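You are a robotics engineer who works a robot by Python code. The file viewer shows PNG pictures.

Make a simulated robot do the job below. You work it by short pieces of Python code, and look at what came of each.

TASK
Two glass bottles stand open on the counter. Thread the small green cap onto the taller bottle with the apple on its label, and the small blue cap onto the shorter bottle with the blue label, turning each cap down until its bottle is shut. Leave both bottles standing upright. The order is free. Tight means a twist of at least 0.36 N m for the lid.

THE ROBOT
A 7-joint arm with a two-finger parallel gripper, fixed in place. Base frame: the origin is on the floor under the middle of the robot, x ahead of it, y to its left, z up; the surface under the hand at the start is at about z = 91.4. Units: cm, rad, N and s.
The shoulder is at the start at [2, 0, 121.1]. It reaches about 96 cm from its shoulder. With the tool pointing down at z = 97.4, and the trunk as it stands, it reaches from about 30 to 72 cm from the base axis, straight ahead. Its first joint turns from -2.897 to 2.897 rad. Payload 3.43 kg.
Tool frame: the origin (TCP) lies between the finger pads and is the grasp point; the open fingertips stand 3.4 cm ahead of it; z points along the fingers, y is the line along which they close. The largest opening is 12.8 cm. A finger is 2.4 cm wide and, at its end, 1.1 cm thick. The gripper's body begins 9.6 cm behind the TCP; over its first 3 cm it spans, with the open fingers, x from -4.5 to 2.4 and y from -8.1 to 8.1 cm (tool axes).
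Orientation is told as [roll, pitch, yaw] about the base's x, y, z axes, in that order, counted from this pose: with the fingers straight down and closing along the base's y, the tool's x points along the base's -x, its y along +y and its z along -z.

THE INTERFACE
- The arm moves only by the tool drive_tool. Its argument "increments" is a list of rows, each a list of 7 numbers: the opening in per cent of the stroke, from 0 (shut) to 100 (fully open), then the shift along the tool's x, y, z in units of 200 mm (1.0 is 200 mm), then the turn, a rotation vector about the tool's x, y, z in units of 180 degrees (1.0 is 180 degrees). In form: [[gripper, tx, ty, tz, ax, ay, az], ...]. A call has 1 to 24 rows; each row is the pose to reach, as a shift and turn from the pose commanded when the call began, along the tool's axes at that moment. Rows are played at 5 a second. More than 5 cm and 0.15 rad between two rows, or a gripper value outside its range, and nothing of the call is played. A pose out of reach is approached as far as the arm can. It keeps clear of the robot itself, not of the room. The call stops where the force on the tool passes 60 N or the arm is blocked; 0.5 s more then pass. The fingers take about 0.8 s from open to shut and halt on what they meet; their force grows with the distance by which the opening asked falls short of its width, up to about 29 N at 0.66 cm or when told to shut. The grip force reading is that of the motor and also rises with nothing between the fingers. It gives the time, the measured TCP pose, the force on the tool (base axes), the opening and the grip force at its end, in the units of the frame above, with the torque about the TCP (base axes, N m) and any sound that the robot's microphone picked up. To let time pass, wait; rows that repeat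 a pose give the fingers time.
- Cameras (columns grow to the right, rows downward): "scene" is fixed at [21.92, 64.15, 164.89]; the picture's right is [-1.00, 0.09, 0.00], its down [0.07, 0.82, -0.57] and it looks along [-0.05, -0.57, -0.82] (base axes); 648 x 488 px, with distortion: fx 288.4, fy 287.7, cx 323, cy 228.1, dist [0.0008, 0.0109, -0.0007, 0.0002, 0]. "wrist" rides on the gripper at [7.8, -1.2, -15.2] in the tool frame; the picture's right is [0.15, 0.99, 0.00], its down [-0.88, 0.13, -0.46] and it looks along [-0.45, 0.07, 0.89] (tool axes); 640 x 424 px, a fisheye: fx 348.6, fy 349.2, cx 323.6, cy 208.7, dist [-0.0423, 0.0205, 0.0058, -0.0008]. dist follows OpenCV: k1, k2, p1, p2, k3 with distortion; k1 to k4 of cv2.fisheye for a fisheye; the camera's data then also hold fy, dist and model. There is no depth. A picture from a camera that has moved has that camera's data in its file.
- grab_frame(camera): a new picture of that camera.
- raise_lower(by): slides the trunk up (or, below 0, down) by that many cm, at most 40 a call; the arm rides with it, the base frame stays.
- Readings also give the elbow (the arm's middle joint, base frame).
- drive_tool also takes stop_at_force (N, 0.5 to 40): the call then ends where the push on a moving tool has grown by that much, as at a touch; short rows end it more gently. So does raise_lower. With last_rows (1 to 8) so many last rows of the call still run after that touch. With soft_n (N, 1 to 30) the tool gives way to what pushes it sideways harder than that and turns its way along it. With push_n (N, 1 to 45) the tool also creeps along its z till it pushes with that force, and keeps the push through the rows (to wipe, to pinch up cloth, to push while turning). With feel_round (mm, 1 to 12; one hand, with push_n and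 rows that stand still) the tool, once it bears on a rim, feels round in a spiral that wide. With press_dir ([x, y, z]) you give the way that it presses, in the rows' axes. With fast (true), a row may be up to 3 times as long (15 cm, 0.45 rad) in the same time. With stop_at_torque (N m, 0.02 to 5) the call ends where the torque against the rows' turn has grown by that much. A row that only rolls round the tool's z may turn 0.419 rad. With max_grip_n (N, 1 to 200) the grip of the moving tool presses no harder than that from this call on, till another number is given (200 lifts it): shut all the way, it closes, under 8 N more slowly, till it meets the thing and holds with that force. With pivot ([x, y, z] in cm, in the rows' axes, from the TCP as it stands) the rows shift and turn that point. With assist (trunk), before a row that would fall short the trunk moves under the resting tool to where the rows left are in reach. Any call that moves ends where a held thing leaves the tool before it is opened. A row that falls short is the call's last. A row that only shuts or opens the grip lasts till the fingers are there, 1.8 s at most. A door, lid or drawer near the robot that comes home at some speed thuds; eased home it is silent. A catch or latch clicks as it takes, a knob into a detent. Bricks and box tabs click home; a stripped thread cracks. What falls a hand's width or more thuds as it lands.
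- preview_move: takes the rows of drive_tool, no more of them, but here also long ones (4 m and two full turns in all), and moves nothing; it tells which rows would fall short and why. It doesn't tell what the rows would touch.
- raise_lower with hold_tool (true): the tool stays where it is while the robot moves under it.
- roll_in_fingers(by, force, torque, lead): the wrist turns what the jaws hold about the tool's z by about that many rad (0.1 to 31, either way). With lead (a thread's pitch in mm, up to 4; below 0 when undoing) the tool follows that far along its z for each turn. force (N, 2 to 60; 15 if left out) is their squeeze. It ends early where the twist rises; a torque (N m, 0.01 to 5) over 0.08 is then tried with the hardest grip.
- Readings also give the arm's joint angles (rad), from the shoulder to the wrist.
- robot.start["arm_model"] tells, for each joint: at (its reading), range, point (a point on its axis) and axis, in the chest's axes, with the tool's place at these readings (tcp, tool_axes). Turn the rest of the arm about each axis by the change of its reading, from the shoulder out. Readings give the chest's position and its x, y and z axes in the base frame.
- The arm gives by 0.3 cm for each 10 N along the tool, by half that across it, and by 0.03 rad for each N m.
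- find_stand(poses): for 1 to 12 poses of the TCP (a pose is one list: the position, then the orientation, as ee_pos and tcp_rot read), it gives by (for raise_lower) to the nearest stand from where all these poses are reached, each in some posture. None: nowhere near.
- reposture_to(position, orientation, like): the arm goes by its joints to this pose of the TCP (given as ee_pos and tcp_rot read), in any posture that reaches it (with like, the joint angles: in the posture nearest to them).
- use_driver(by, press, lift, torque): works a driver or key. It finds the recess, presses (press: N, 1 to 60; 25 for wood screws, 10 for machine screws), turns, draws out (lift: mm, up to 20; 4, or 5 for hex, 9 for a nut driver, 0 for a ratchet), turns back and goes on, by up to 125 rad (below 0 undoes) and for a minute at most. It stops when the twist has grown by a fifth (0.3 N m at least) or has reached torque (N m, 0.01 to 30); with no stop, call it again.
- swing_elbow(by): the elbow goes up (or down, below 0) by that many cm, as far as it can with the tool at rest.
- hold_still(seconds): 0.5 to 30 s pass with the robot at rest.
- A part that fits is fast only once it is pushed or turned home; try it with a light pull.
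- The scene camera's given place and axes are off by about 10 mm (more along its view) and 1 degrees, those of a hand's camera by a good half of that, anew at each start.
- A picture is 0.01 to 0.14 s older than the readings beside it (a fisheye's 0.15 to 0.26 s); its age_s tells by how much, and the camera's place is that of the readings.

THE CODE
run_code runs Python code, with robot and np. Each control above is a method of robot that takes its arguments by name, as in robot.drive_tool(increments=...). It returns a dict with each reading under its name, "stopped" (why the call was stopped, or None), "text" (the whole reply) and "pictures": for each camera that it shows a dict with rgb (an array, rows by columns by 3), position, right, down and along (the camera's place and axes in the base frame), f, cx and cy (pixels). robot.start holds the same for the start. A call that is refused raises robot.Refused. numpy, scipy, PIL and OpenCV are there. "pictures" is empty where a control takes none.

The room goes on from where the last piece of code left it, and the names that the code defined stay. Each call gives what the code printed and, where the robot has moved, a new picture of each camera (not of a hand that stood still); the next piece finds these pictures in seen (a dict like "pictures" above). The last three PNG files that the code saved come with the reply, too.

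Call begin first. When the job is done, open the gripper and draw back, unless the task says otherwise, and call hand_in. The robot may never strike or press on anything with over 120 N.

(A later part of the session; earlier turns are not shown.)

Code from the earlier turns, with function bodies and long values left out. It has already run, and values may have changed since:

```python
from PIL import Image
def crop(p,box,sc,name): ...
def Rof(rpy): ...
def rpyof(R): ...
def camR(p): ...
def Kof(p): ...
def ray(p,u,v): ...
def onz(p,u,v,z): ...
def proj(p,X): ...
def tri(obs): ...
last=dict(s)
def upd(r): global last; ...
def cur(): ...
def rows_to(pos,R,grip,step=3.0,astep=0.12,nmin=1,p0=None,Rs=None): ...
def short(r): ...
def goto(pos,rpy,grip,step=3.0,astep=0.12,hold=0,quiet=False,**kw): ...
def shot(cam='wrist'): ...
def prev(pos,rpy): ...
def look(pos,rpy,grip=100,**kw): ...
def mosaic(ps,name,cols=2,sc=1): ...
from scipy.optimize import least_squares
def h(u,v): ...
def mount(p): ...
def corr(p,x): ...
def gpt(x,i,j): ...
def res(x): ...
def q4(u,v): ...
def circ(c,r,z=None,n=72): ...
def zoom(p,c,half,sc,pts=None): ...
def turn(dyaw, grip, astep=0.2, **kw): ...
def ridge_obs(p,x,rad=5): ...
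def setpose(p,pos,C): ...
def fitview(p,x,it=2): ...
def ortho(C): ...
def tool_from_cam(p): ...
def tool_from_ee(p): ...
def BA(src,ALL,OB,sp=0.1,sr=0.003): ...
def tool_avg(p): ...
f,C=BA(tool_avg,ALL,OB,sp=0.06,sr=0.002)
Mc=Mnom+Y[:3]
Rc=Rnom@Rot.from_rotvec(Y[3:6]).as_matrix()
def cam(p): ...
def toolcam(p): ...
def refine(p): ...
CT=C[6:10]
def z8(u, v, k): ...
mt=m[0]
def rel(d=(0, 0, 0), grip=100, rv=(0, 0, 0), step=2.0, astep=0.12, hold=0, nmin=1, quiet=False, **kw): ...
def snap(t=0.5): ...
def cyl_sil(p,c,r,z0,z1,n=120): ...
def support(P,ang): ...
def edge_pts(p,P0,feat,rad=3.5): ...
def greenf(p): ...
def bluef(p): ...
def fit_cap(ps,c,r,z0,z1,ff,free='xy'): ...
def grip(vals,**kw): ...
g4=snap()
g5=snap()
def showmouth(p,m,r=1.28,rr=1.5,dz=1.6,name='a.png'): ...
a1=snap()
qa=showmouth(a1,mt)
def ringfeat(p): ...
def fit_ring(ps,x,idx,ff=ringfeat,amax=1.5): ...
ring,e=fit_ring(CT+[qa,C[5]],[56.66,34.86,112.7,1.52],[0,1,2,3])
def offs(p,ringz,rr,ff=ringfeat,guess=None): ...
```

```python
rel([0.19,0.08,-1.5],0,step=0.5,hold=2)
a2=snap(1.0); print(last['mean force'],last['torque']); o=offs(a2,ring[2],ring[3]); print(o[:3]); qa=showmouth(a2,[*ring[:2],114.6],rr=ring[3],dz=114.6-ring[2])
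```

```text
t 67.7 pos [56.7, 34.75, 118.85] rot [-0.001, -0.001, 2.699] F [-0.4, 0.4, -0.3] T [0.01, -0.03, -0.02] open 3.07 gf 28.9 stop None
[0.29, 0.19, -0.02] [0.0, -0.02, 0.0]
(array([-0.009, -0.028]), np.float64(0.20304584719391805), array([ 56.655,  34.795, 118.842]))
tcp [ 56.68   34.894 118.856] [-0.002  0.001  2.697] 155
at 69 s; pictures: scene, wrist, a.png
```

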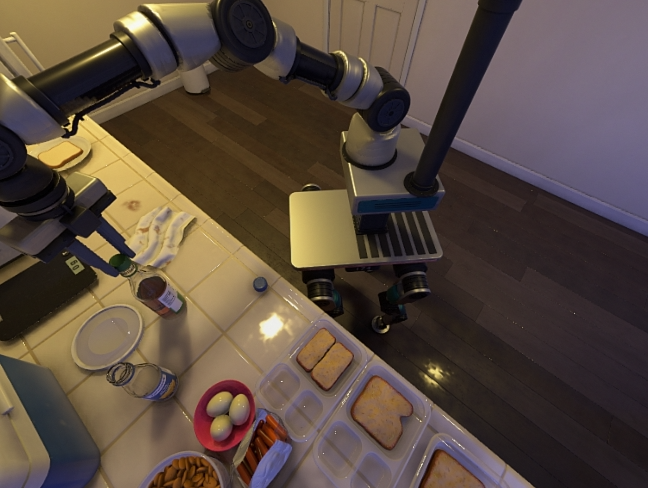

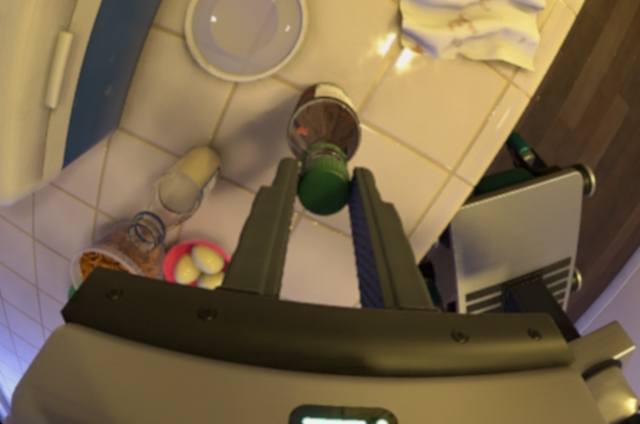

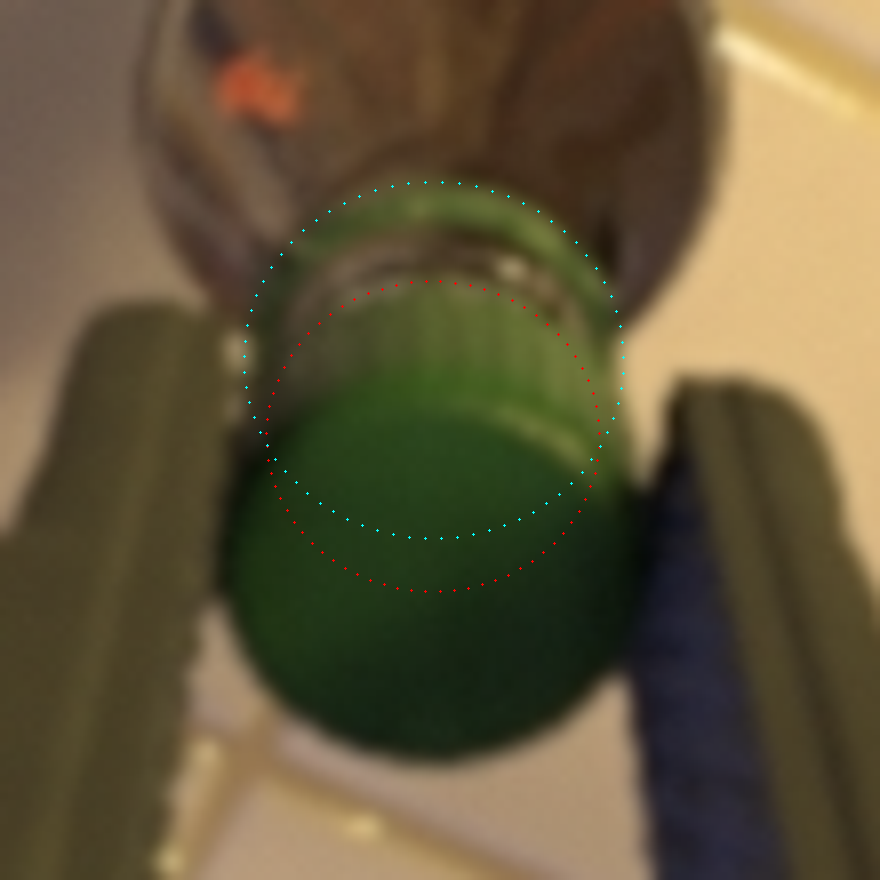

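```python
rel([0,0,-2.4],0,step=0.12,stop_at_force=4)
a3=snap(1.0); print(last['mean force'],last['torque']); o=offs(a3,ring[2],ring[3]); print(o[:3]); qa=showmouth(a3,[*ring[:2],114.6],rr=ring[3],dz=114.6-ring[2])
```

```text
t 72.6 pos [56.86, 34.87, 117.19] rot [-0.001, 0.0, 2.699] F [0.4, 0.4, 0.4] T [-0.02, 0.0, 0.0] open 3.07 gf 28.7 stop stopped in row 17: the force on the tool changed by as much as was asked; the commanded pose now lies on the row's line, as far along as the tool got
[-0.11, 0.11, 0.21] [0.01, -0.01, 0.0]
(array([-0.055,  0.01 ]), np.float64(0.18536500173911463), array([ 56.774,  34.827, 117.139]))
tcp [ 56.746  34.887 117.153] [-0.001  0.     2.697] 155
at 74 s; pictures: scene, wrist, a.png
```

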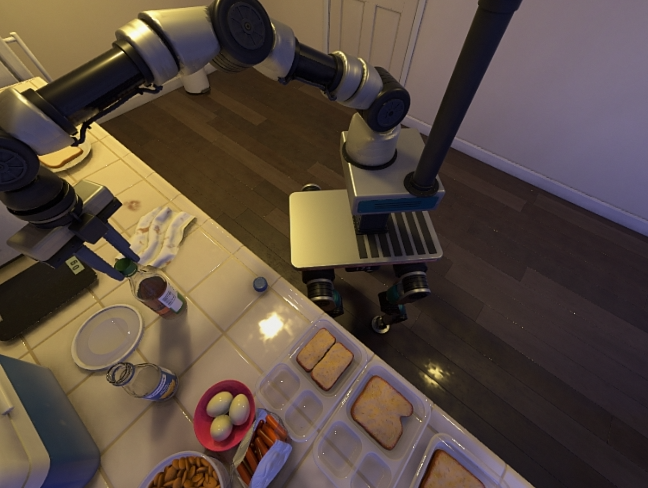

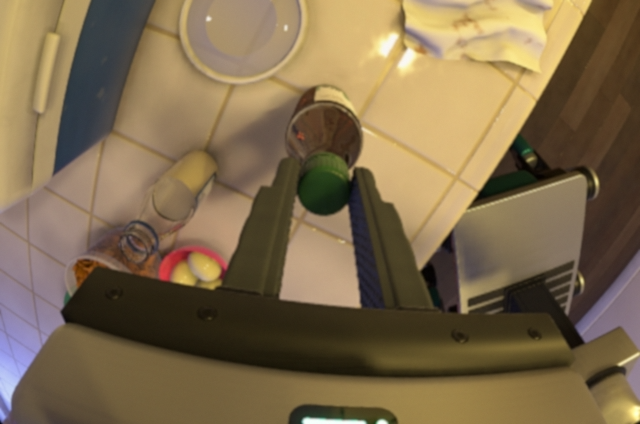

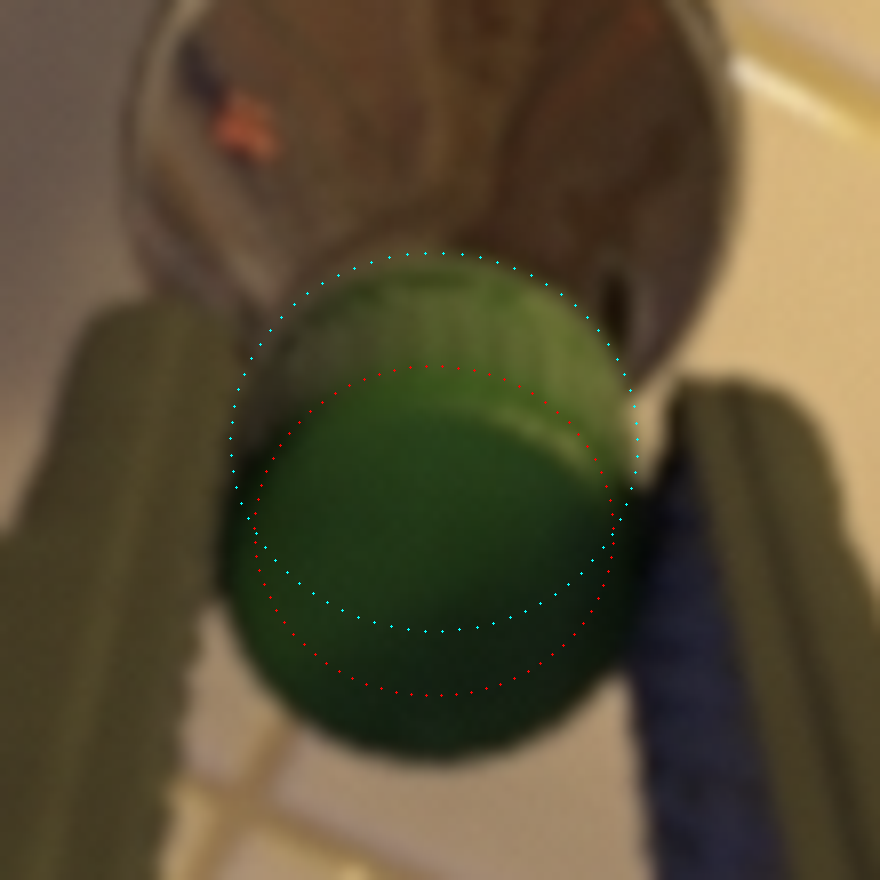

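```python
def screw(ang,push,tq,g=0,astep=0.1,pre=2,post=2):
    n=int(np.ceil(abs(ang)/astep)); 
    rows=[[g,0,0,0,0,0,0]]*pre+[[g,0,0,0,0,0,float(ang*i/n/np.pi)] for i in range(1,n+1)]
    rows+=[rows[-1]]*post
    kw={}
    if push: kw['push_n']=push
    if tq: kw['stop_at_torque']=tq
    r=upd(robot.drive_tool(increments=rows,**kw)); short(r)
    ex=[l for l in r['text'].split('\n') if not l.startswith(('time','ee_pos','tcp_rot','ft_force','torque','opening','grip_force','elbow','trunk','chest','joints allow'))]
    print('   ',ex); return r
SCN=[shot('scene')]
for k in range(3):
    r=screw(0.8,8,0.15); SCN.append(shot('scene'))
    if r['stopped']: break
def scn(ps,box=(105,245,205,330),sc=5,name='a.png',cols=2):
    mosaic([np.array(Image.fromarray(p['rgb']).crop(box).resize(((box[2]-box[0])*sc,(box[3]-box[1])*sc),Image.BICUBIC)) for p in ps],name,cols)
scn(SCN)
```

```text
t 76.3 pos [56.74, 34.82, 116.95] rot [-0.006, 0.001, 1.902] F [-1.5, -1.5, 7.9] T [-0.09, 0.05, 0.07] open 3.07 gf 28.6 stop None
    ['mean force: [-0.79, -1.58, 7.76]', 'joint angles: [-0.344, 0.918, 0.518, 0.913, -0.415, 1.391, -1.148]']
t 79.0 pos [56.68, 34.71, 116.92] rot [-0.003, -0.001, 1.103] F [-0.7, -2.1, 8.2] T [-0.09, 0.05, 0.01] open 3.07 gf 28.2 stop None
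    ['mean force: [-1.65, -1.45, 7.09]', 'joint angles: [-0.407, 0.897, 0.367, 0.913, -0.291, 1.372, -0.401]']
t 81.8 pos [56.69, 34.92, 116.96] rot [0.004, -0.005, 0.302] F [-1.0, -0.9, 6.7] T [-0.08, 0.0, 0.04] open 3.07 gf 28.6 stop None
    ['mean force: [-1.43, -0.49, 7.65]', 'joint angles: [-0.471, 0.88, 0.215, 0.918, -0.168, 1.353, 0.342]']
at 82 s; pictures: scene, wrist, a.png
```

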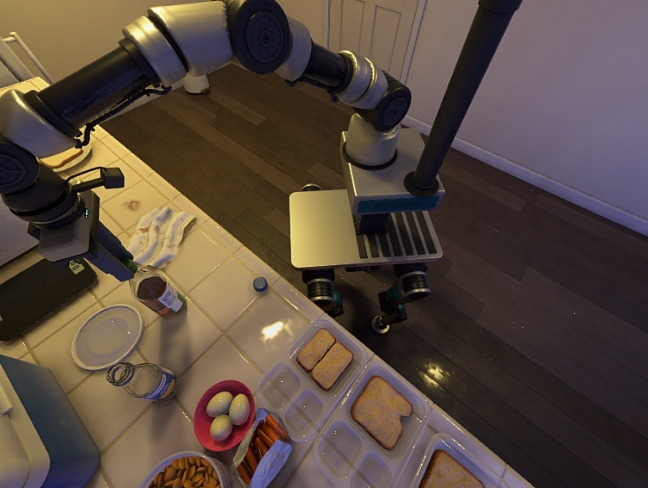

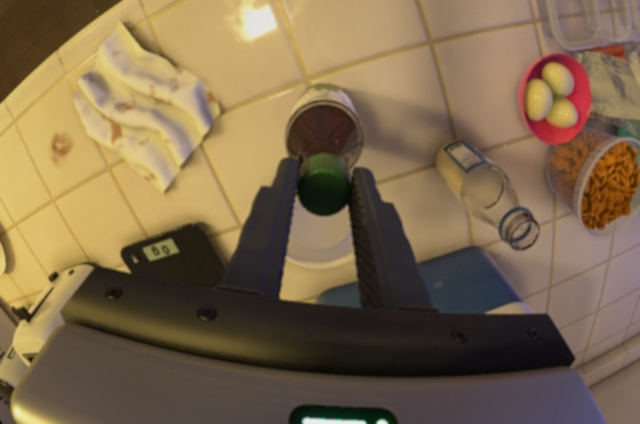

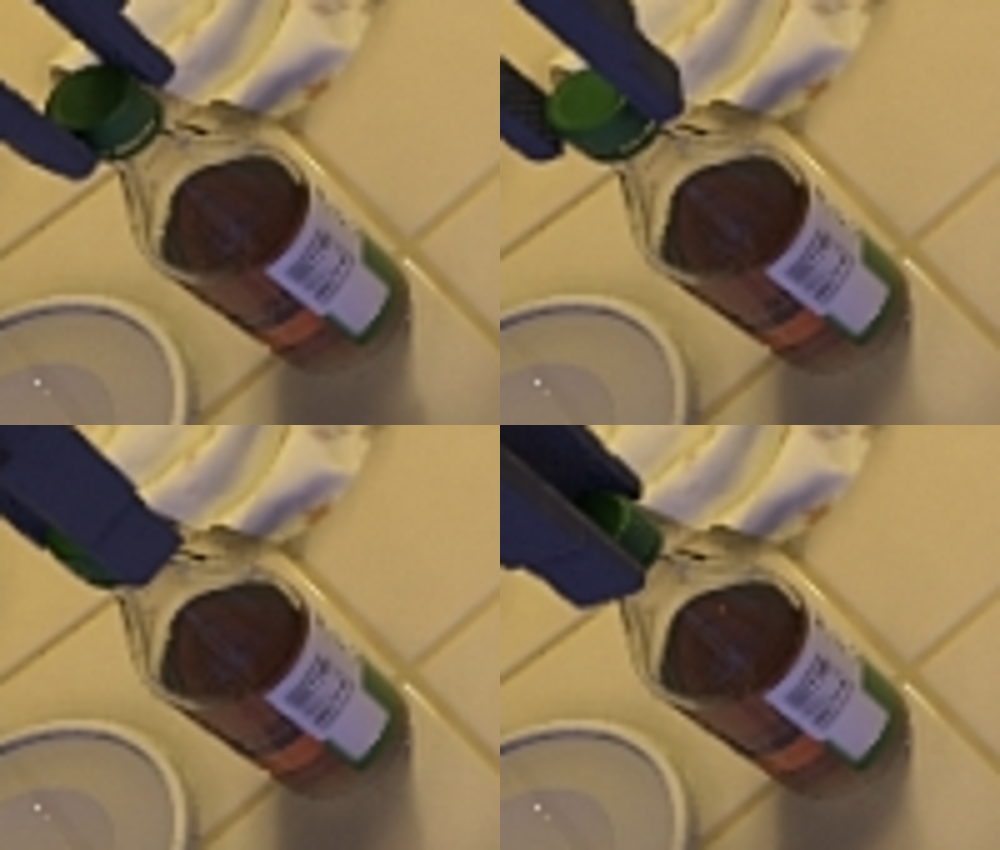

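```python
for k in range(3):
    r=screw(0.8,12,0.15); SCN.append(shot('scene'))
    if r['stopped']: break
scn(SCN[-4:])
```

```text
t 84.4 pos [56.69, 34.88, 116.95] rot [0.007, -0.007, -0.495] F [-1.6, -0.7, 11.3] T [-0.14, 0.04, 0.04] open 3.07 gf 27.9 stop None
    ['mean force: [-2.03, -0.95, 11.87]', 'joint angles: [-0.543, 0.869, 0.058, 0.927, -0.047, 1.339, 1.087]']
t 87.0 pos [56.75, 34.94, 116.87] rot [0.005, -0.003, -1.294] F [-1.1, -0.5, 11.6] T [-0.24, -0.1, 0.02] open 3.07 gf 28.7 stop None
    ['mean force: [-1.27, -0.43, 11.93]', 'joint angles: [-0.614, 0.88, -0.098, 0.909, 0.072, 1.353, 1.831]']
t 90.0 pos [56.77, 34.88, 116.78] rot [0.008, 0.0, -2.091] F [1.0, 0.2, 11.8] T [-0.3, 0.08, 0.14] open 3.07 gf 28.9 stop None
    ['mean force: [-0.61, -0.49, 12.79]', 'joint angles: [-0.682, 0.885, -0.25, 0.918, 0.19, 1.354, 2.571]']
at 90 s; pictures: scene, wrist, a.png
```

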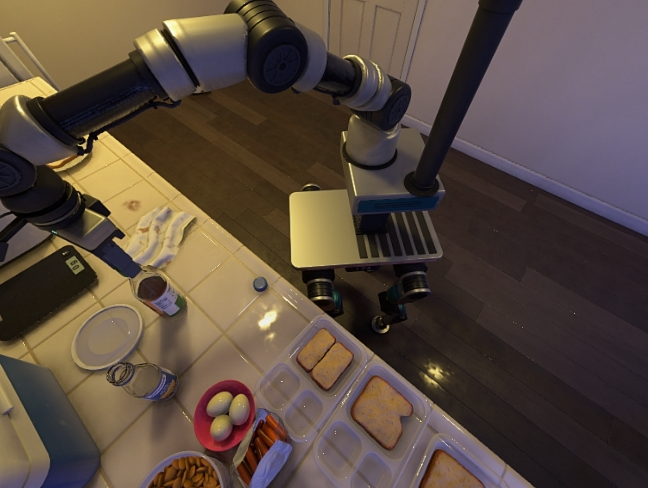

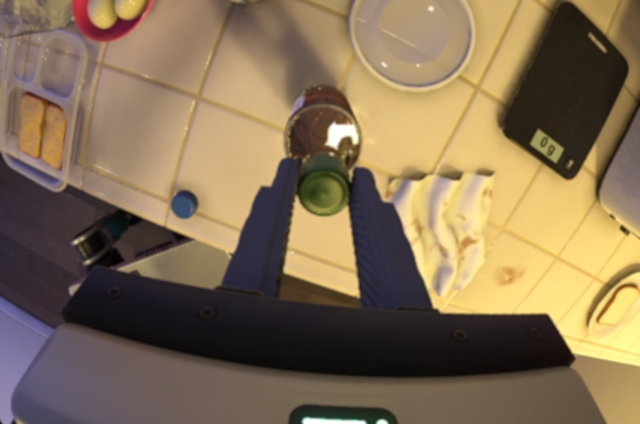

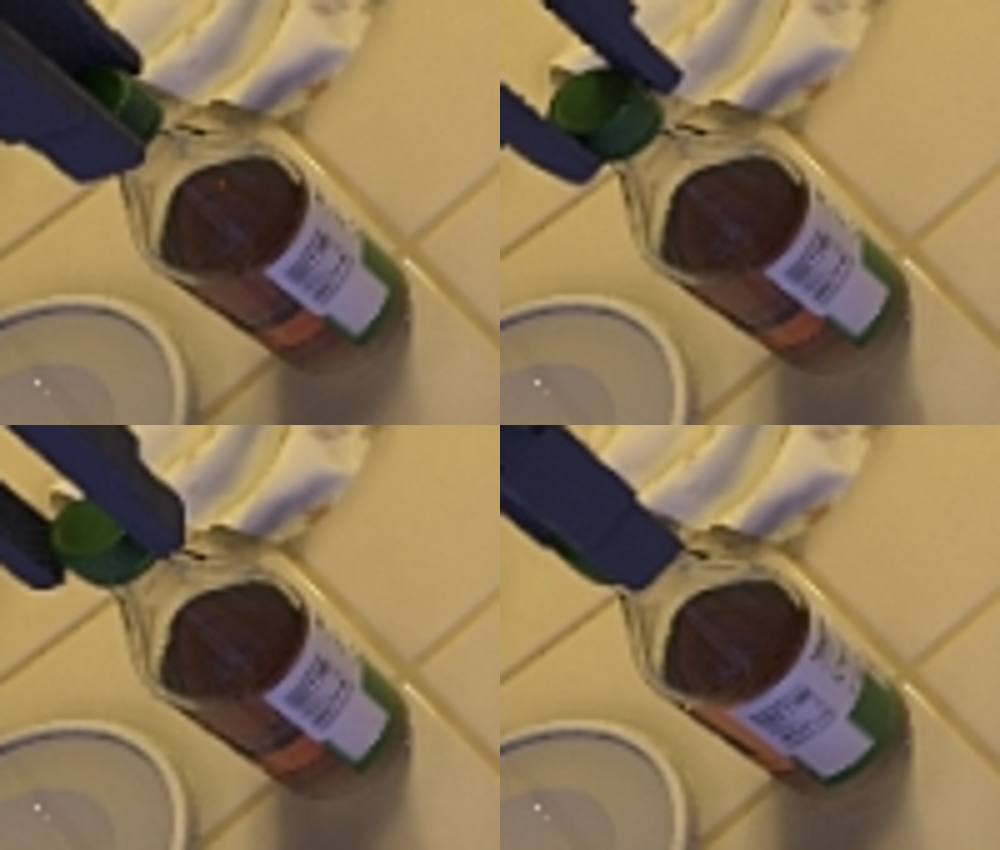

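```python
def meas(t=1.0,n=1):
    Ts=[];Fs=[]
    for i in range(n):
        r=upd(robot.hold_still(seconds=t)); Ts.append(r['torque']); Fs.append(r['mean force'])
    print('pos',r['ee_pos'],'rot',r['tcp_rot'],'Fm',np.mean(Fs,0),'Tm',np.mean(Ts,0),'open',r['opening'],r['grip_force']); return np.mean(Fs,0),np.mean(Ts,0)
meas(0.5,6)
rel([0,0,0.38],0,step=0.1,hold=2); meas(0.5,4)
rel([0,0,0.35],0,step=0.1,hold=2); meas(0.5,4)
rel([0,0,0.2],0,step=0.1,hold=2); meas(0.5,4)
```

```text
pos [56.79, 34.88, 116.77] rot [0.015, 0.003, -2.096] Fm [-0.09   0.347 12.248] Tm [-0.308 -0.058  0.093] open 3.08 28.6
t 94.3 pos [56.81, 34.88, 116.77] rot [0.016, 0.005, -2.095] F [-0.4, -0.9, 5.3] T [-0.21, -0.24, 0.04] open 3.08 gf 28.6 stop None
pos [56.81, 34.89, 116.77] rot [0.014, 0.006, -2.095] Fm [0.302 0.148 5.765] Tm [-0.198 -0.21   0.057] open 3.08 28.4
t 97.6 pos [56.84, 34.95, 116.72] rot [0.013, 0.003, -2.099] F [0.7, -0.3, -1.8] T [-0.17, -0.3, 0.01] open 3.08 gf 28.8 stop None
pos [56.85, 34.95, 116.72] rot [0.013, 0.004, -2.097] Fm [ 0.61  -0.565 -3.302] Tm [-0.16  -0.288 -0.037] open 3.08 29.1
t 100.7 pos [56.79, 34.98, 116.75] rot [0.003, 0.003, -2.097] F [-0.2, 0.4, -7.5] T [0.01, -0.02, 0.0] open 3.08 gf 28.6 stop None
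pos [56.82, 34.97, 116.75] rot [0.003, 0.003, -2.097] Fm [-0.035 -0.035 -7.55 ] Tm [-0.007 -0.005  0.015] open 3.08 28.7
at 103 s; pictures: scene, wrist
```

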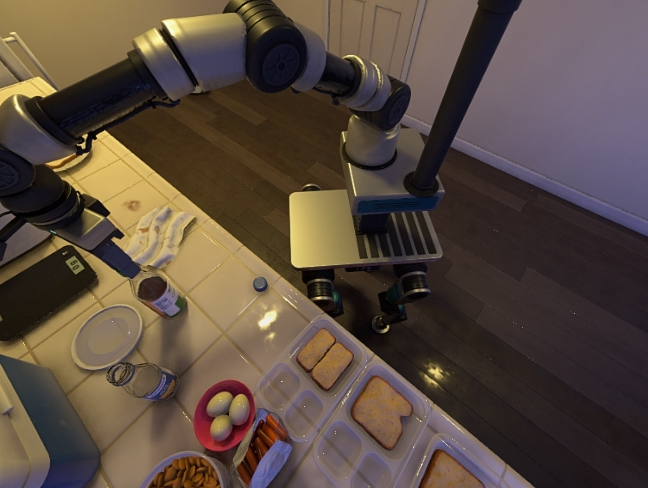

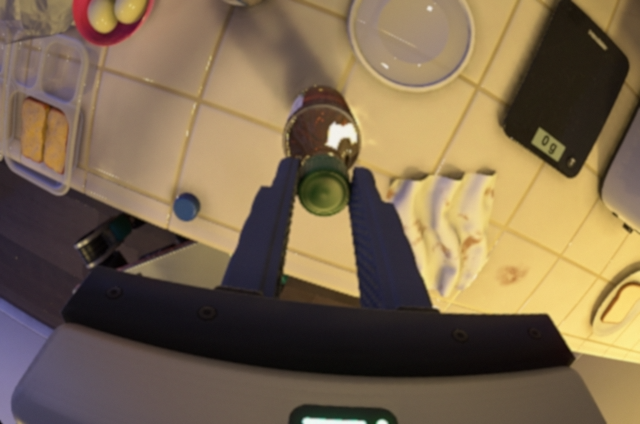

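```python
rel([0,0,-0.3],0,step=0.1,hold=2); meas(0.5,2)
grip([22,25,28,32,36,36]); 
b0=snap(); print(fit_cap([toolcam(b0)],[0,0],1.47,3.58,1.85,greenf,'xy'))
turn(3.4,36); print(last['joint angles'])
b1=snap(); print(fit_cap([toolcam(b1)],[0,0],1.47,3.58,1.85,greenf,'xy'))
mosaic([zoom(p,(325,180),50,6,[(proj(p,circ([0,0,1.85],1.47)),(255,0,0)),(proj(p,circ([0,0,3.58],1.47)),(0,255,255))]) for p in (toolcam(b0),toolcam(b1))],'a.png')
scn([shot('scene')],box=(105,245,165,300),sc=12,name='b.png',cols=1)
```

```text
t 103.8 pos [56.69, 34.93, 116.77] rot [0.005, 0.005, -2.097] F [0.2, 0.6, -0.5] T [-0.04, -0.03, 0.01] open 3.08 gf 28.6 stop None
pos [56.68, 34.93, 116.77] rot [0.005, 0.005, -2.097] Fm [-0.415  0.3   -0.43 ] Tm [-0.02 -0.08  0.01] open 3.08 28.6
t 106.6 pos [56.68, 34.94, 116.78] rot [0.0, 0.003, -2.102] F [0.4, 0.3, -0.5] T [-0.01, -0.02, 0.03] open 4.61 gf 0.0 stop None
(array([-0.014, -0.187,  1.47 ,  3.58 ,  1.85 ]), np.float64(0.1355855174769829))
t 111.2 pos [56.78, 34.71, 116.79] rot [-0.001, -0.003, 1.303] F [0.4, 0.1, -0.4] T [0.0, 0.01, 0.03] open 4.61 gf 0.0 stop None
[-0.405, 0.895, 0.363, 0.918, -0.286, 1.367, -0.607]
(array([-0.036,  0.375,  1.47 ,  3.58 ,  1.85 ]), np.float64(0.32691948383177305))
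at 112 s; pictures: scene, wrist, a.png, b.png
```

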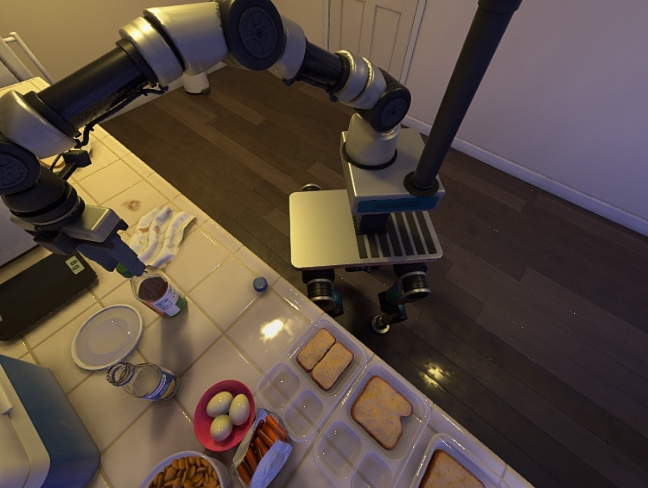

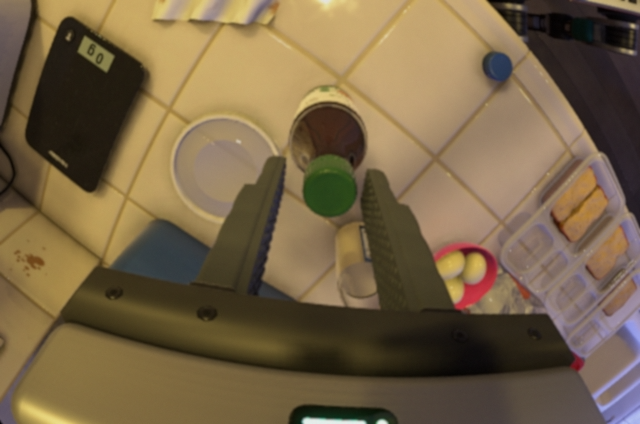

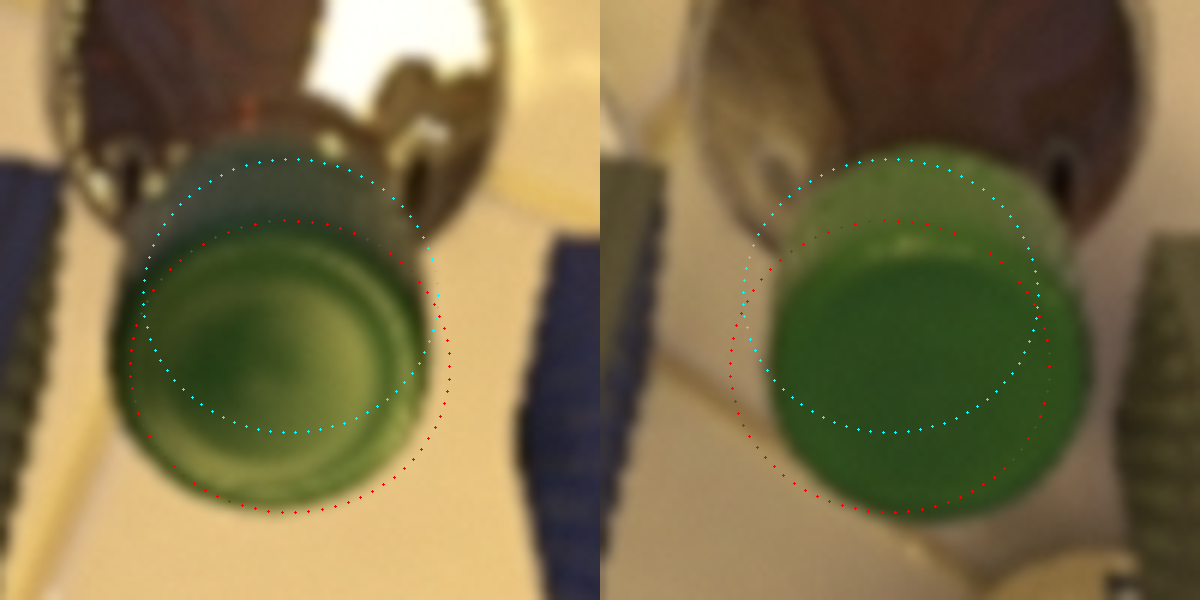

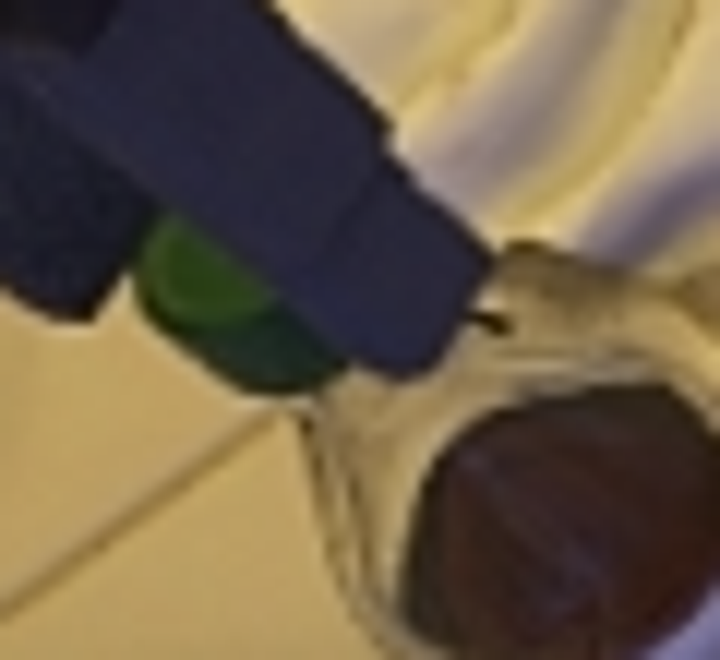

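```python
def relt(d,g,hold=2,**kw):
    _,R=cur(); return rel(R@np.array(d,float),g,hold=hold,**kw)
print(fit_cap([toolcam(b1)],[0,0.3],1.47,3.95,1.85,greenf,'xy'))
relt([-0.08,0.34,0],36)
b2=snap(); print(fit_cap([toolcam(b2)],[0,0.0],1.47,3.95,1.85,greenf,'xy'))
grip([28,25,22,15,0,0]); meas(0.5,3)
def press(n,rows=8,g=0):
    r=upd(robot.drive_tool(increments=[[g,0,0,0,0,0,0]]*rows,push_n=n)); short(r); return r
press(28); meas(0.5,4)
b3=snap(); print(fit_cap([toolcam(b3)],[0,0.0],1.47,3.95,1.85,greenf,'all'))
```

```text
(array([-0.044,  0.369,  1.47 ,  3.95 ,  1.85 ]), np.float64(0.23931197770681933))
t 112.3 pos [56.4, 34.98, 116.78] rot [-0.001, -0.003, 1.303] F [-0.1, 0.0, -0.3] T [0.01, 0.0, 0.02] open 4.61 gf 0.1 stop None
(array([ 0.038, -0.014,  1.47 ,  3.95 ,  1.85 ]), np.float64(0.18755290331779406))
t 114.4 pos [56.43, 34.95, 116.8] rot [0.0, -0.002, 1.301] F [0.0, -0.1, -0.2] T [0.0, 0.04, -0.02] open 3.05 gf 28.2 stop None
pos [56.43, 34.95, 116.8] rot [0.0, -0.002, 1.301] Fm [ 0.723  0.273 -0.073] Tm [0.    0.    0.007] open 3.05 28.6
t 117.8 pos [56.41, 34.94, 116.79] rot [-0.005, -0.008, 1.301] F [0.2, -1.0, 28.4] T [-0.16, 0.28, -0.03] open 3.05 gf 28.2 stop None
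pos [56.42, 34.94, 116.79] rot [-0.002, -0.007, 1.299] Fm [ 0.27  -0.637 27.81 ] Tm [-0.115  0.293 -0.08 ] open 3.05 28.6
(array([0.049, 0.057, 1.5  , 3.95 , 1.923]), np.float64(0.198454753867793))
at 120 s; pictures: scene, wrist
```

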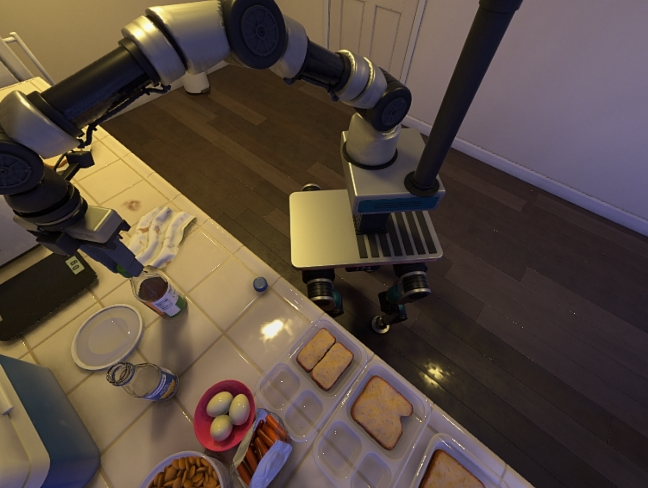

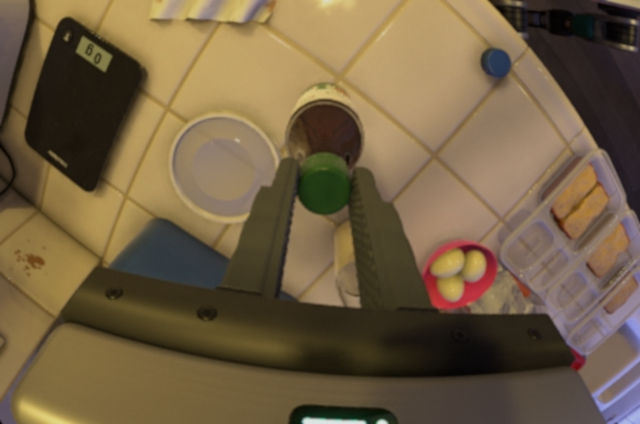

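```python
SCN=[shot('scene')]
for k in range(3):
    r=screw(0.15,28,0.45,astep=0.025,pre=0,post=0); SCN.append(shot('scene'))
    if r['stopped']: break
meas(0.5,4)
scn(SCN)
```

```text
t 122.8 pos [56.41, 34.98, 116.78] rot [-0.006, -0.01, 1.161] F [-1.5, -2.5, 29.5] T [-0.03, 0.08, 0.29] open 3.05 gf 28.3 stop None
    ['joint angles: [-0.422, 0.89, 0.333, 0.929, -0.264, 1.349, -0.466]']
t 124.5 pos [56.56, 35.15, 116.63] rot [-0.004, -0.011, 1.012] F [-2.0, -0.2, 28.3] T [0.0, 0.06, 0.26] open 3.05 gf 28.6 stop None
    ['joint angles: [-0.436, 0.885, 0.304, 0.932, -0.241, 1.344, -0.325]']
t 126.3 pos [56.58, 35.13, 116.64] rot [-0.006, -0.014, 0.864] F [-0.6, -1.0, 27.1] T [0.0, 0.13, 0.34] open 3.04 gf 28.8 stop None
    ['joint angles: [-0.449, 0.88, 0.276, 0.937, -0.22, 1.337, -0.188]']
pos [56.58, 35.13, 116.63] rot [-0.004, -0.014, 0.859] Fm [-0.268 -0.383 27.37 ] Tm [-0.01   0.105  0.277] open 3.04 27.9
at 128 s; pictures: scene, wrist, a.png
```

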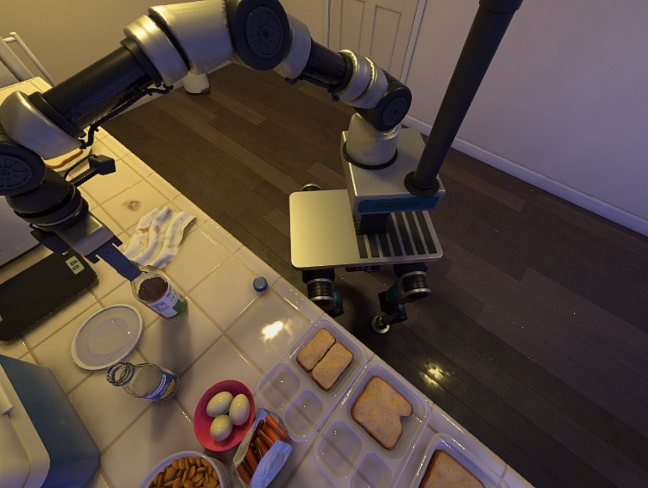

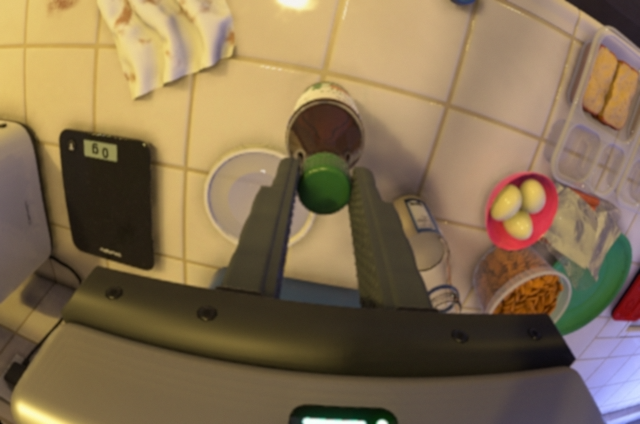

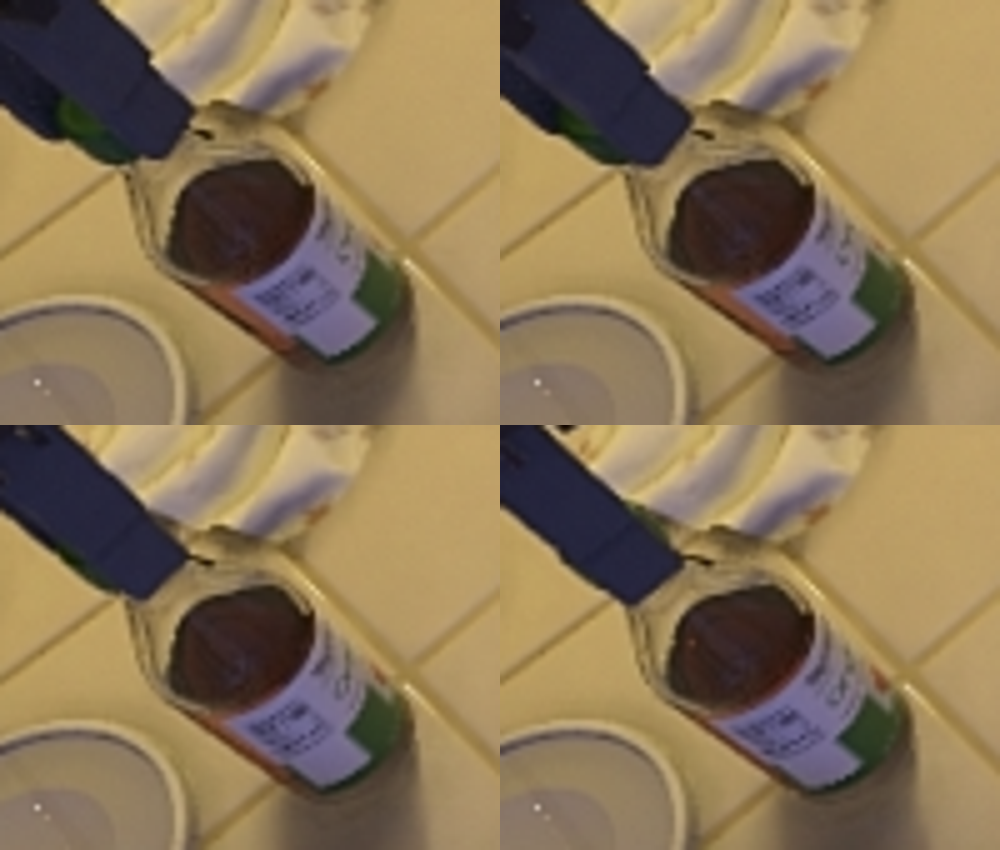

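```python
b4=snap()
for b in (b2,b3,b4): print(fit_cap([toolcam(b)],[0,0.0],1.47,3.95,1.85,greenf,'xy'),tool_avg(b)[0],refine(b)['tcp'])
mosaic([zoom(p,(325,180),50,6,[(proj(p,circ([0,0,1.85],1.47)),(255,0,0)),(proj(p,circ([0,0,3.58],1.47)),(0,255,255))]) for p in (toolcam(b3),toolcam(b4))],'a.png')
```

```text
(array([ 0.038, -0.014,  1.47 ,  3.95 ,  1.85 ]), np.float64(0.18755290331779406)) [ 56.368  34.974 116.747] [ 56.386  35.017 116.731]
(array([0.058, 0.054, 1.47 , 3.95 , 1.85 ]), np.float64(0.23616330168761124)) [ 56.457  34.949 116.803] [ 56.423  35.007 116.727]
(array([0.081, 0.058, 1.47 , 3.95 , 1.85 ]), np.float64(0.21266403043296123)) [ 56.498  35.104 116.693] [ 56.38   35.072 116.71 ]
at 129 s; pictures: scene, wrist, a.png
```

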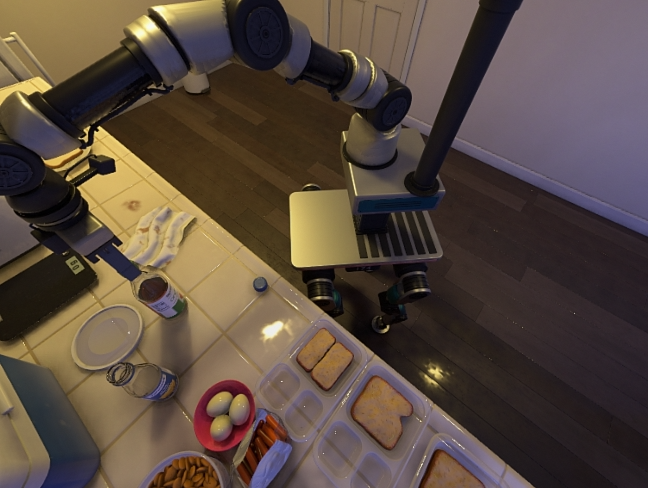

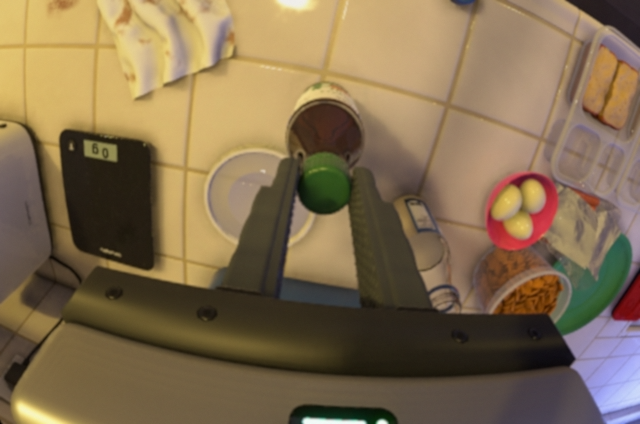

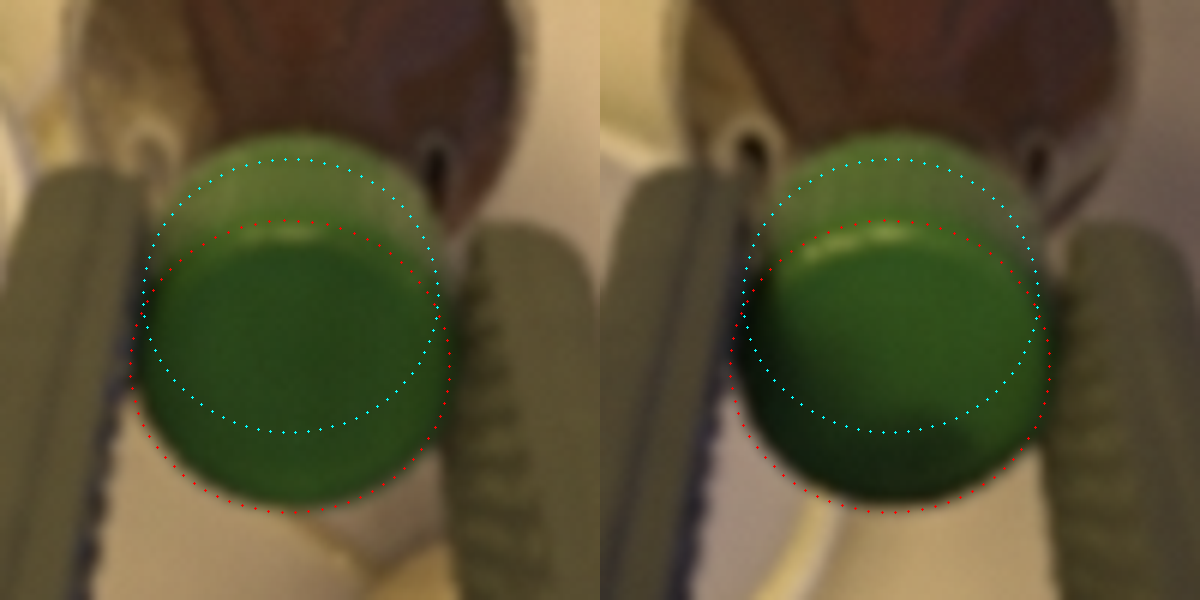

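```python
rel([0,0,-0.28],0,step=0.07,hold=2); meas(0.5,2)
rel([0,0,-0.26],0,step=0.07,hold=2); F,Tq=meas(0.5,3)
SCN=[shot('scene')]
for k in range(3):
    r=screw(0.08,0,0.3,astep=0.02,pre=0,post=0); SCN.append(shot('scene'))
    if r['stopped'] or r['torque'][2]>0.55: break
meas(0.5,4)
b5=snap(); print(fit_cap([toolcam(b5)],[0,0.0],1.47,3.95,1.85,greenf,'xy'),tool_avg(b5)[0],refine(b5)['tcp'])
scn(SCN)
```

```text
t 130.3 pos [56.58, 35.13, 116.64] rot [-0.003, -0.017, 0.854] F [0.0, -1.1, 33.2] T [0.03, 0.21, 0.13] open 3.04 gf 28.1 stop None
pos [56.58, 35.13, 116.63] rot [-0.003, -0.018, 0.852] Fm [-0.09  -0.355 32.795] Tm [0.085 0.175 0.065] open 3.04 28.7
t 132.6 pos [56.58, 35.13, 116.63] rot [-0.005, -0.018, 0.852] F [-0.4, -0.4, 37.5] T [0.03, 0.19, 0.03] open 3.04 gf 28.5 stop None
pos [56.58, 35.13, 116.63] rot [-0.005, -0.018, 0.851] Fm [-0.307 -0.63  37.49 ] Tm [-0.007  0.223 -0.01 ] open 3.04 27.4
t 135.2 pos [56.42, 35.16, 116.83] rot [-0.002, -0.018, 0.834] F [-0.7, -1.0, 3.4] T [-0.07, 0.16, -0.04] open 3.04 gf 27.8 stop stopped in row 3: the torque grew by the amount asked; the commanded pose is now the measured one
    ['joint angles: [-0.449, 0.873, 0.269, 0.942, -0.211, 1.333, -0.161]', 'stopped in row 3: the torque grew by the amount asked; the commanded pose is now the measured one']
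pos [56.58, 35.31, 116.66] rot [-0.005, -0.013, 0.838] Fm [-1.115 -1.155  3.715] Tm [-0.095  0.048 -0.015] open 3.04 28.5
(array([0.074, 0.063, 1.47 , 3.95 , 1.85 ]), np.float64(0.2956943792796469)) [ 56.58   35.306 116.683] [ 56.546  35.241 116.708]
at 138 s; pictures: scene, wrist, a.png
```

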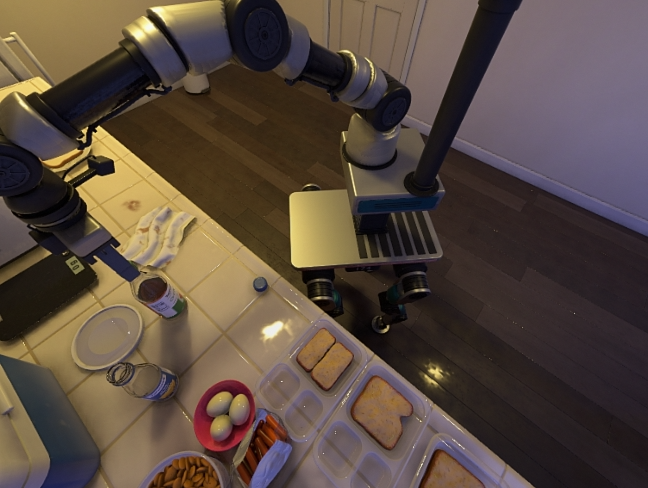

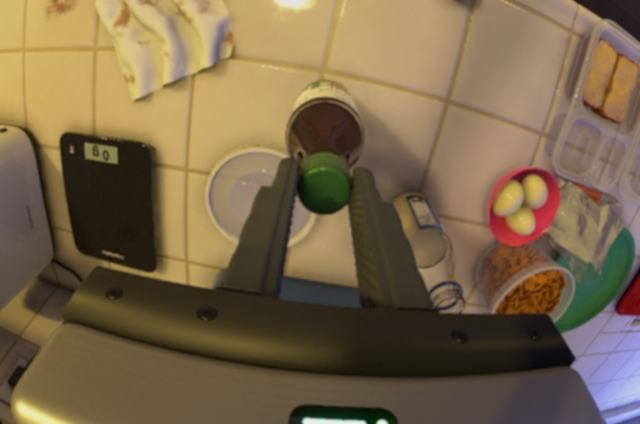

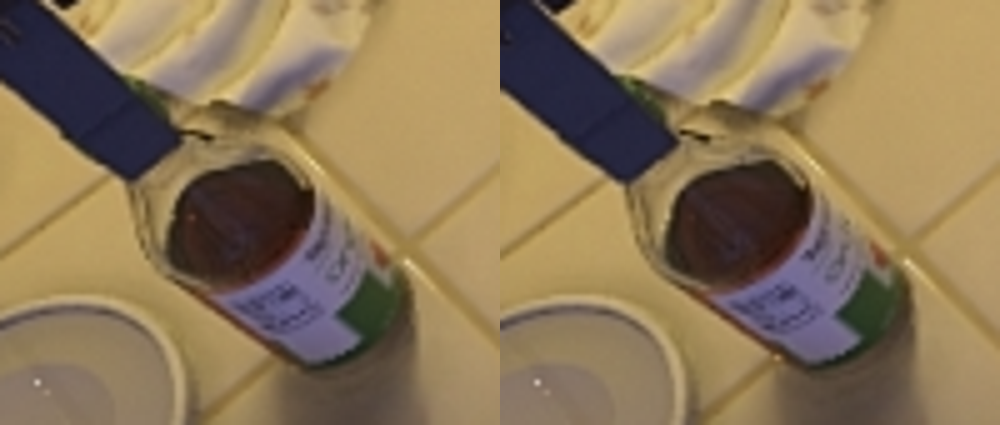

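```python
rel([0,0,0.12],0,hold=2)
grip([22,25,28,32,36,36])
goto([56.5,35.2,116.8],[0,0,1.2],36,hold=2)
def centre(ff,r,z0,z1,g,target=(0.04,0.04),tol=0.05,maxit=3):
    for it in range(maxit):
        b=snap(); x,e=fit_cap([toolcam(b)],[0,0],r,z0,z1,ff,'xy'); x,e=fit_cap([toolcam(b)],x[:2],r,z0,z1,ff,'xy')
        d=x[:2]-target; print('offset',d,e,tool_avg(b)[0])
        if np.linalg.norm(d)<tol: break
        relt([d[0],d[1],0],g,quiet=True)
    return b
centre(greenf,1.47,3.95,1.85,36)
grip([28,25,22,15,0,0]); meas(0.5,2)
press(30); press(44); meas(0.5,3)
```

```text
t 138.4 pos [56.61, 35.28, 116.66] rot [-0.003, -0.013, 0.838] F [-0.2, -0.6, 3.3] T [-0.05, 0.08, 0.02] open 3.04 gf 28.1 stop None
t 140.4 pos [56.58, 35.27, 116.61] rot [-0.007, -0.015, 0.838] F [0.4, -0.4, 0.6] T [0.01, 0.01, 0.02] open 4.54 gf 0.1 stop None
t 141.8 pos [56.5, 35.12, 116.86] rot [-0.002, -0.006, 1.204] F [-0.6, 0.5, -0.2] T [0.02, 0.0, -0.02] open 4.54 gf 0.0 stop None
offset [0.147 0.003] 0.15197194004782233 [ 56.549  35.122 116.869]
offset [0.051 0.023] 0.15606550480800419 [ 56.486  35.058 116.905]
offset [-0.063 -0.044] 0.20206002730998307 [ 56.363  34.991 116.845]
t 147.2 pos [56.56, 34.82, 116.88] rot [0.0, -0.004, 1.206] F [-0.4, 0.6, -0.6] T [0.01, 0.05, 0.04] open 3.06 gf 28.3 stop None
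pos [56.53, 34.83, 116.88] rot [-0.002, -0.004, 1.206] Fm [-0.84  -0.035  0.145] Tm [-0.035  0.01   0.005] open 3.06 28.7
t 150.0 pos [56.51, 34.9, 116.97] rot [-0.006, -0.01, 1.207] F [-1.2, -0.6, 29.7] T [-0.11, 0.2, 0.07] open 3.06 gf 28.9 stop None
t 151.8 pos [56.51, 34.9, 116.95] rot [-0.009, -0.018, 1.208] F [-3.0, -2.1, 43.2] T [-0.14, 0.18, 0.09] open 3.06 gf 28.3 stop None
pos [56.52, 34.9, 116.94] rot [-0.008, -0.018, 1.206] Fm [-2.85  -1.987 44.07 ] Tm [-0.067  0.237  0.057] open 3.06 28.3
at 153 s; pictures: scene, wrist
```

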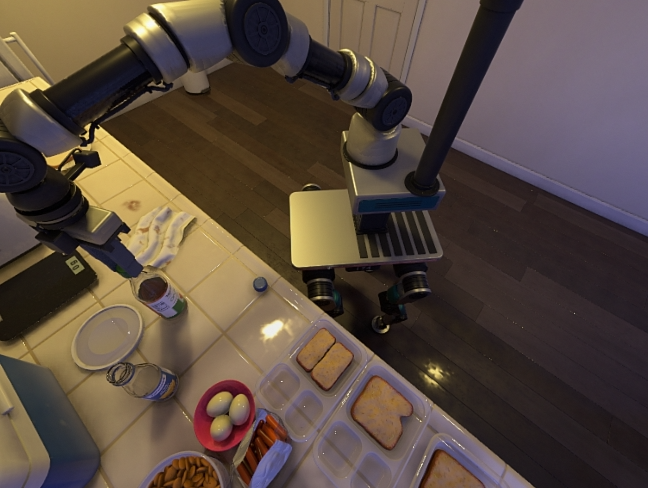

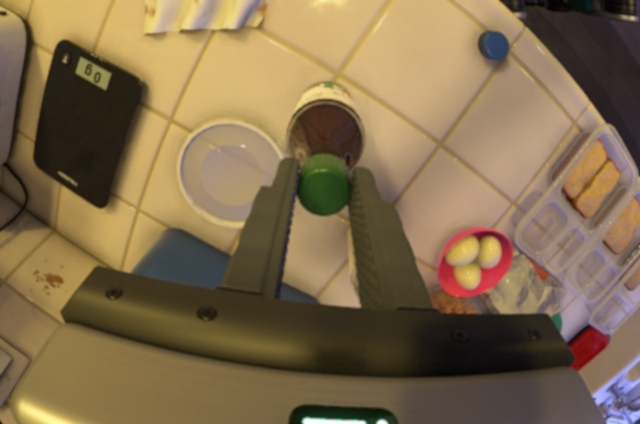

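```python
rel([-0.05,-0.035,0],0,hold=2); meas(0.5,2)
SCN=[shot('scene')]
for k in range(3):
    r=screw(0.1,45,0.65,astep=0.02,pre=0,post=0); SCN.append(shot('scene'))
    if r['stopped'] or r['torque'][2]>0.55: break
meas(0.5,4)
b5=snap(); print(fit_cap([toolcam(b5)],[0,0.0],1.47,4.05,1.95,greenf,'xy'),tool_avg(b5)[0],refine(b5)['tcp'])
scn(SCN)
```

```text
t 154.0 pos [56.52, 34.9, 116.94] rot [-0.008, -0.018, 1.206] F [-1.7, -1.7, 43.5] T [-0.07, 0.22, 0.03] open 3.06 gf 28.4 stop None
pos [56.52, 34.91, 116.93] rot [-0.008, -0.018, 1.206] Fm [-2.42 -2.15 43.52] Tm [-0.07  0.23  0.01] open 3.06 28.1
t 156.8 pos [56.41, 34.99, 116.72] rot [-0.007, -0.021, 1.119] F [-2.7, 0.2, 44.3] T [0.07, 0.13, 0.41] open 3.04 gf 28.9 stop None
    ['joint angles: [-0.424, 0.883, 0.319, 0.941, -0.248, 1.332, -0.433]']
t 158.3 pos [56.31, 35.02, 116.63] rot [-0.004, -0.026, 1.018] F [-3.0, 0.1, 44.0] T [0.1, 0.05, 0.38] open 3.03 gf 28.3 stop None
    ['joint angles: [-0.433, 0.881, 0.3, 0.944, -0.23, 1.325, -0.339]']
t 159.7 pos [56.61, 35.16, 116.53] rot [-0.002, -0.033, 0.922] F [-0.3, 3.6, 43.8] T [0.13, 0.01, 0.43] open 3.05 gf 29.2 stop None
    ['joint angles: [-0.438, 0.873, 0.283, 0.958, -0.215, 1.307, -0.25]']
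pos [56.62, 35.18, 116.53] rot [-0.004, -0.03, 0.908] Fm [-0.388  2.353 42.83 ] Tm [0.203 0.068 0.26 ] open 3.04 28.6
(array([-0.186,  0.068,  1.47 ,  4.05 ,  1.95 ]), np.float64(0.6590664757914055)) [ 56.522  35.144 116.518] [ 56.459  35.125 116.51 ]
at 162 s; pictures: scene, wrist, a.png
```

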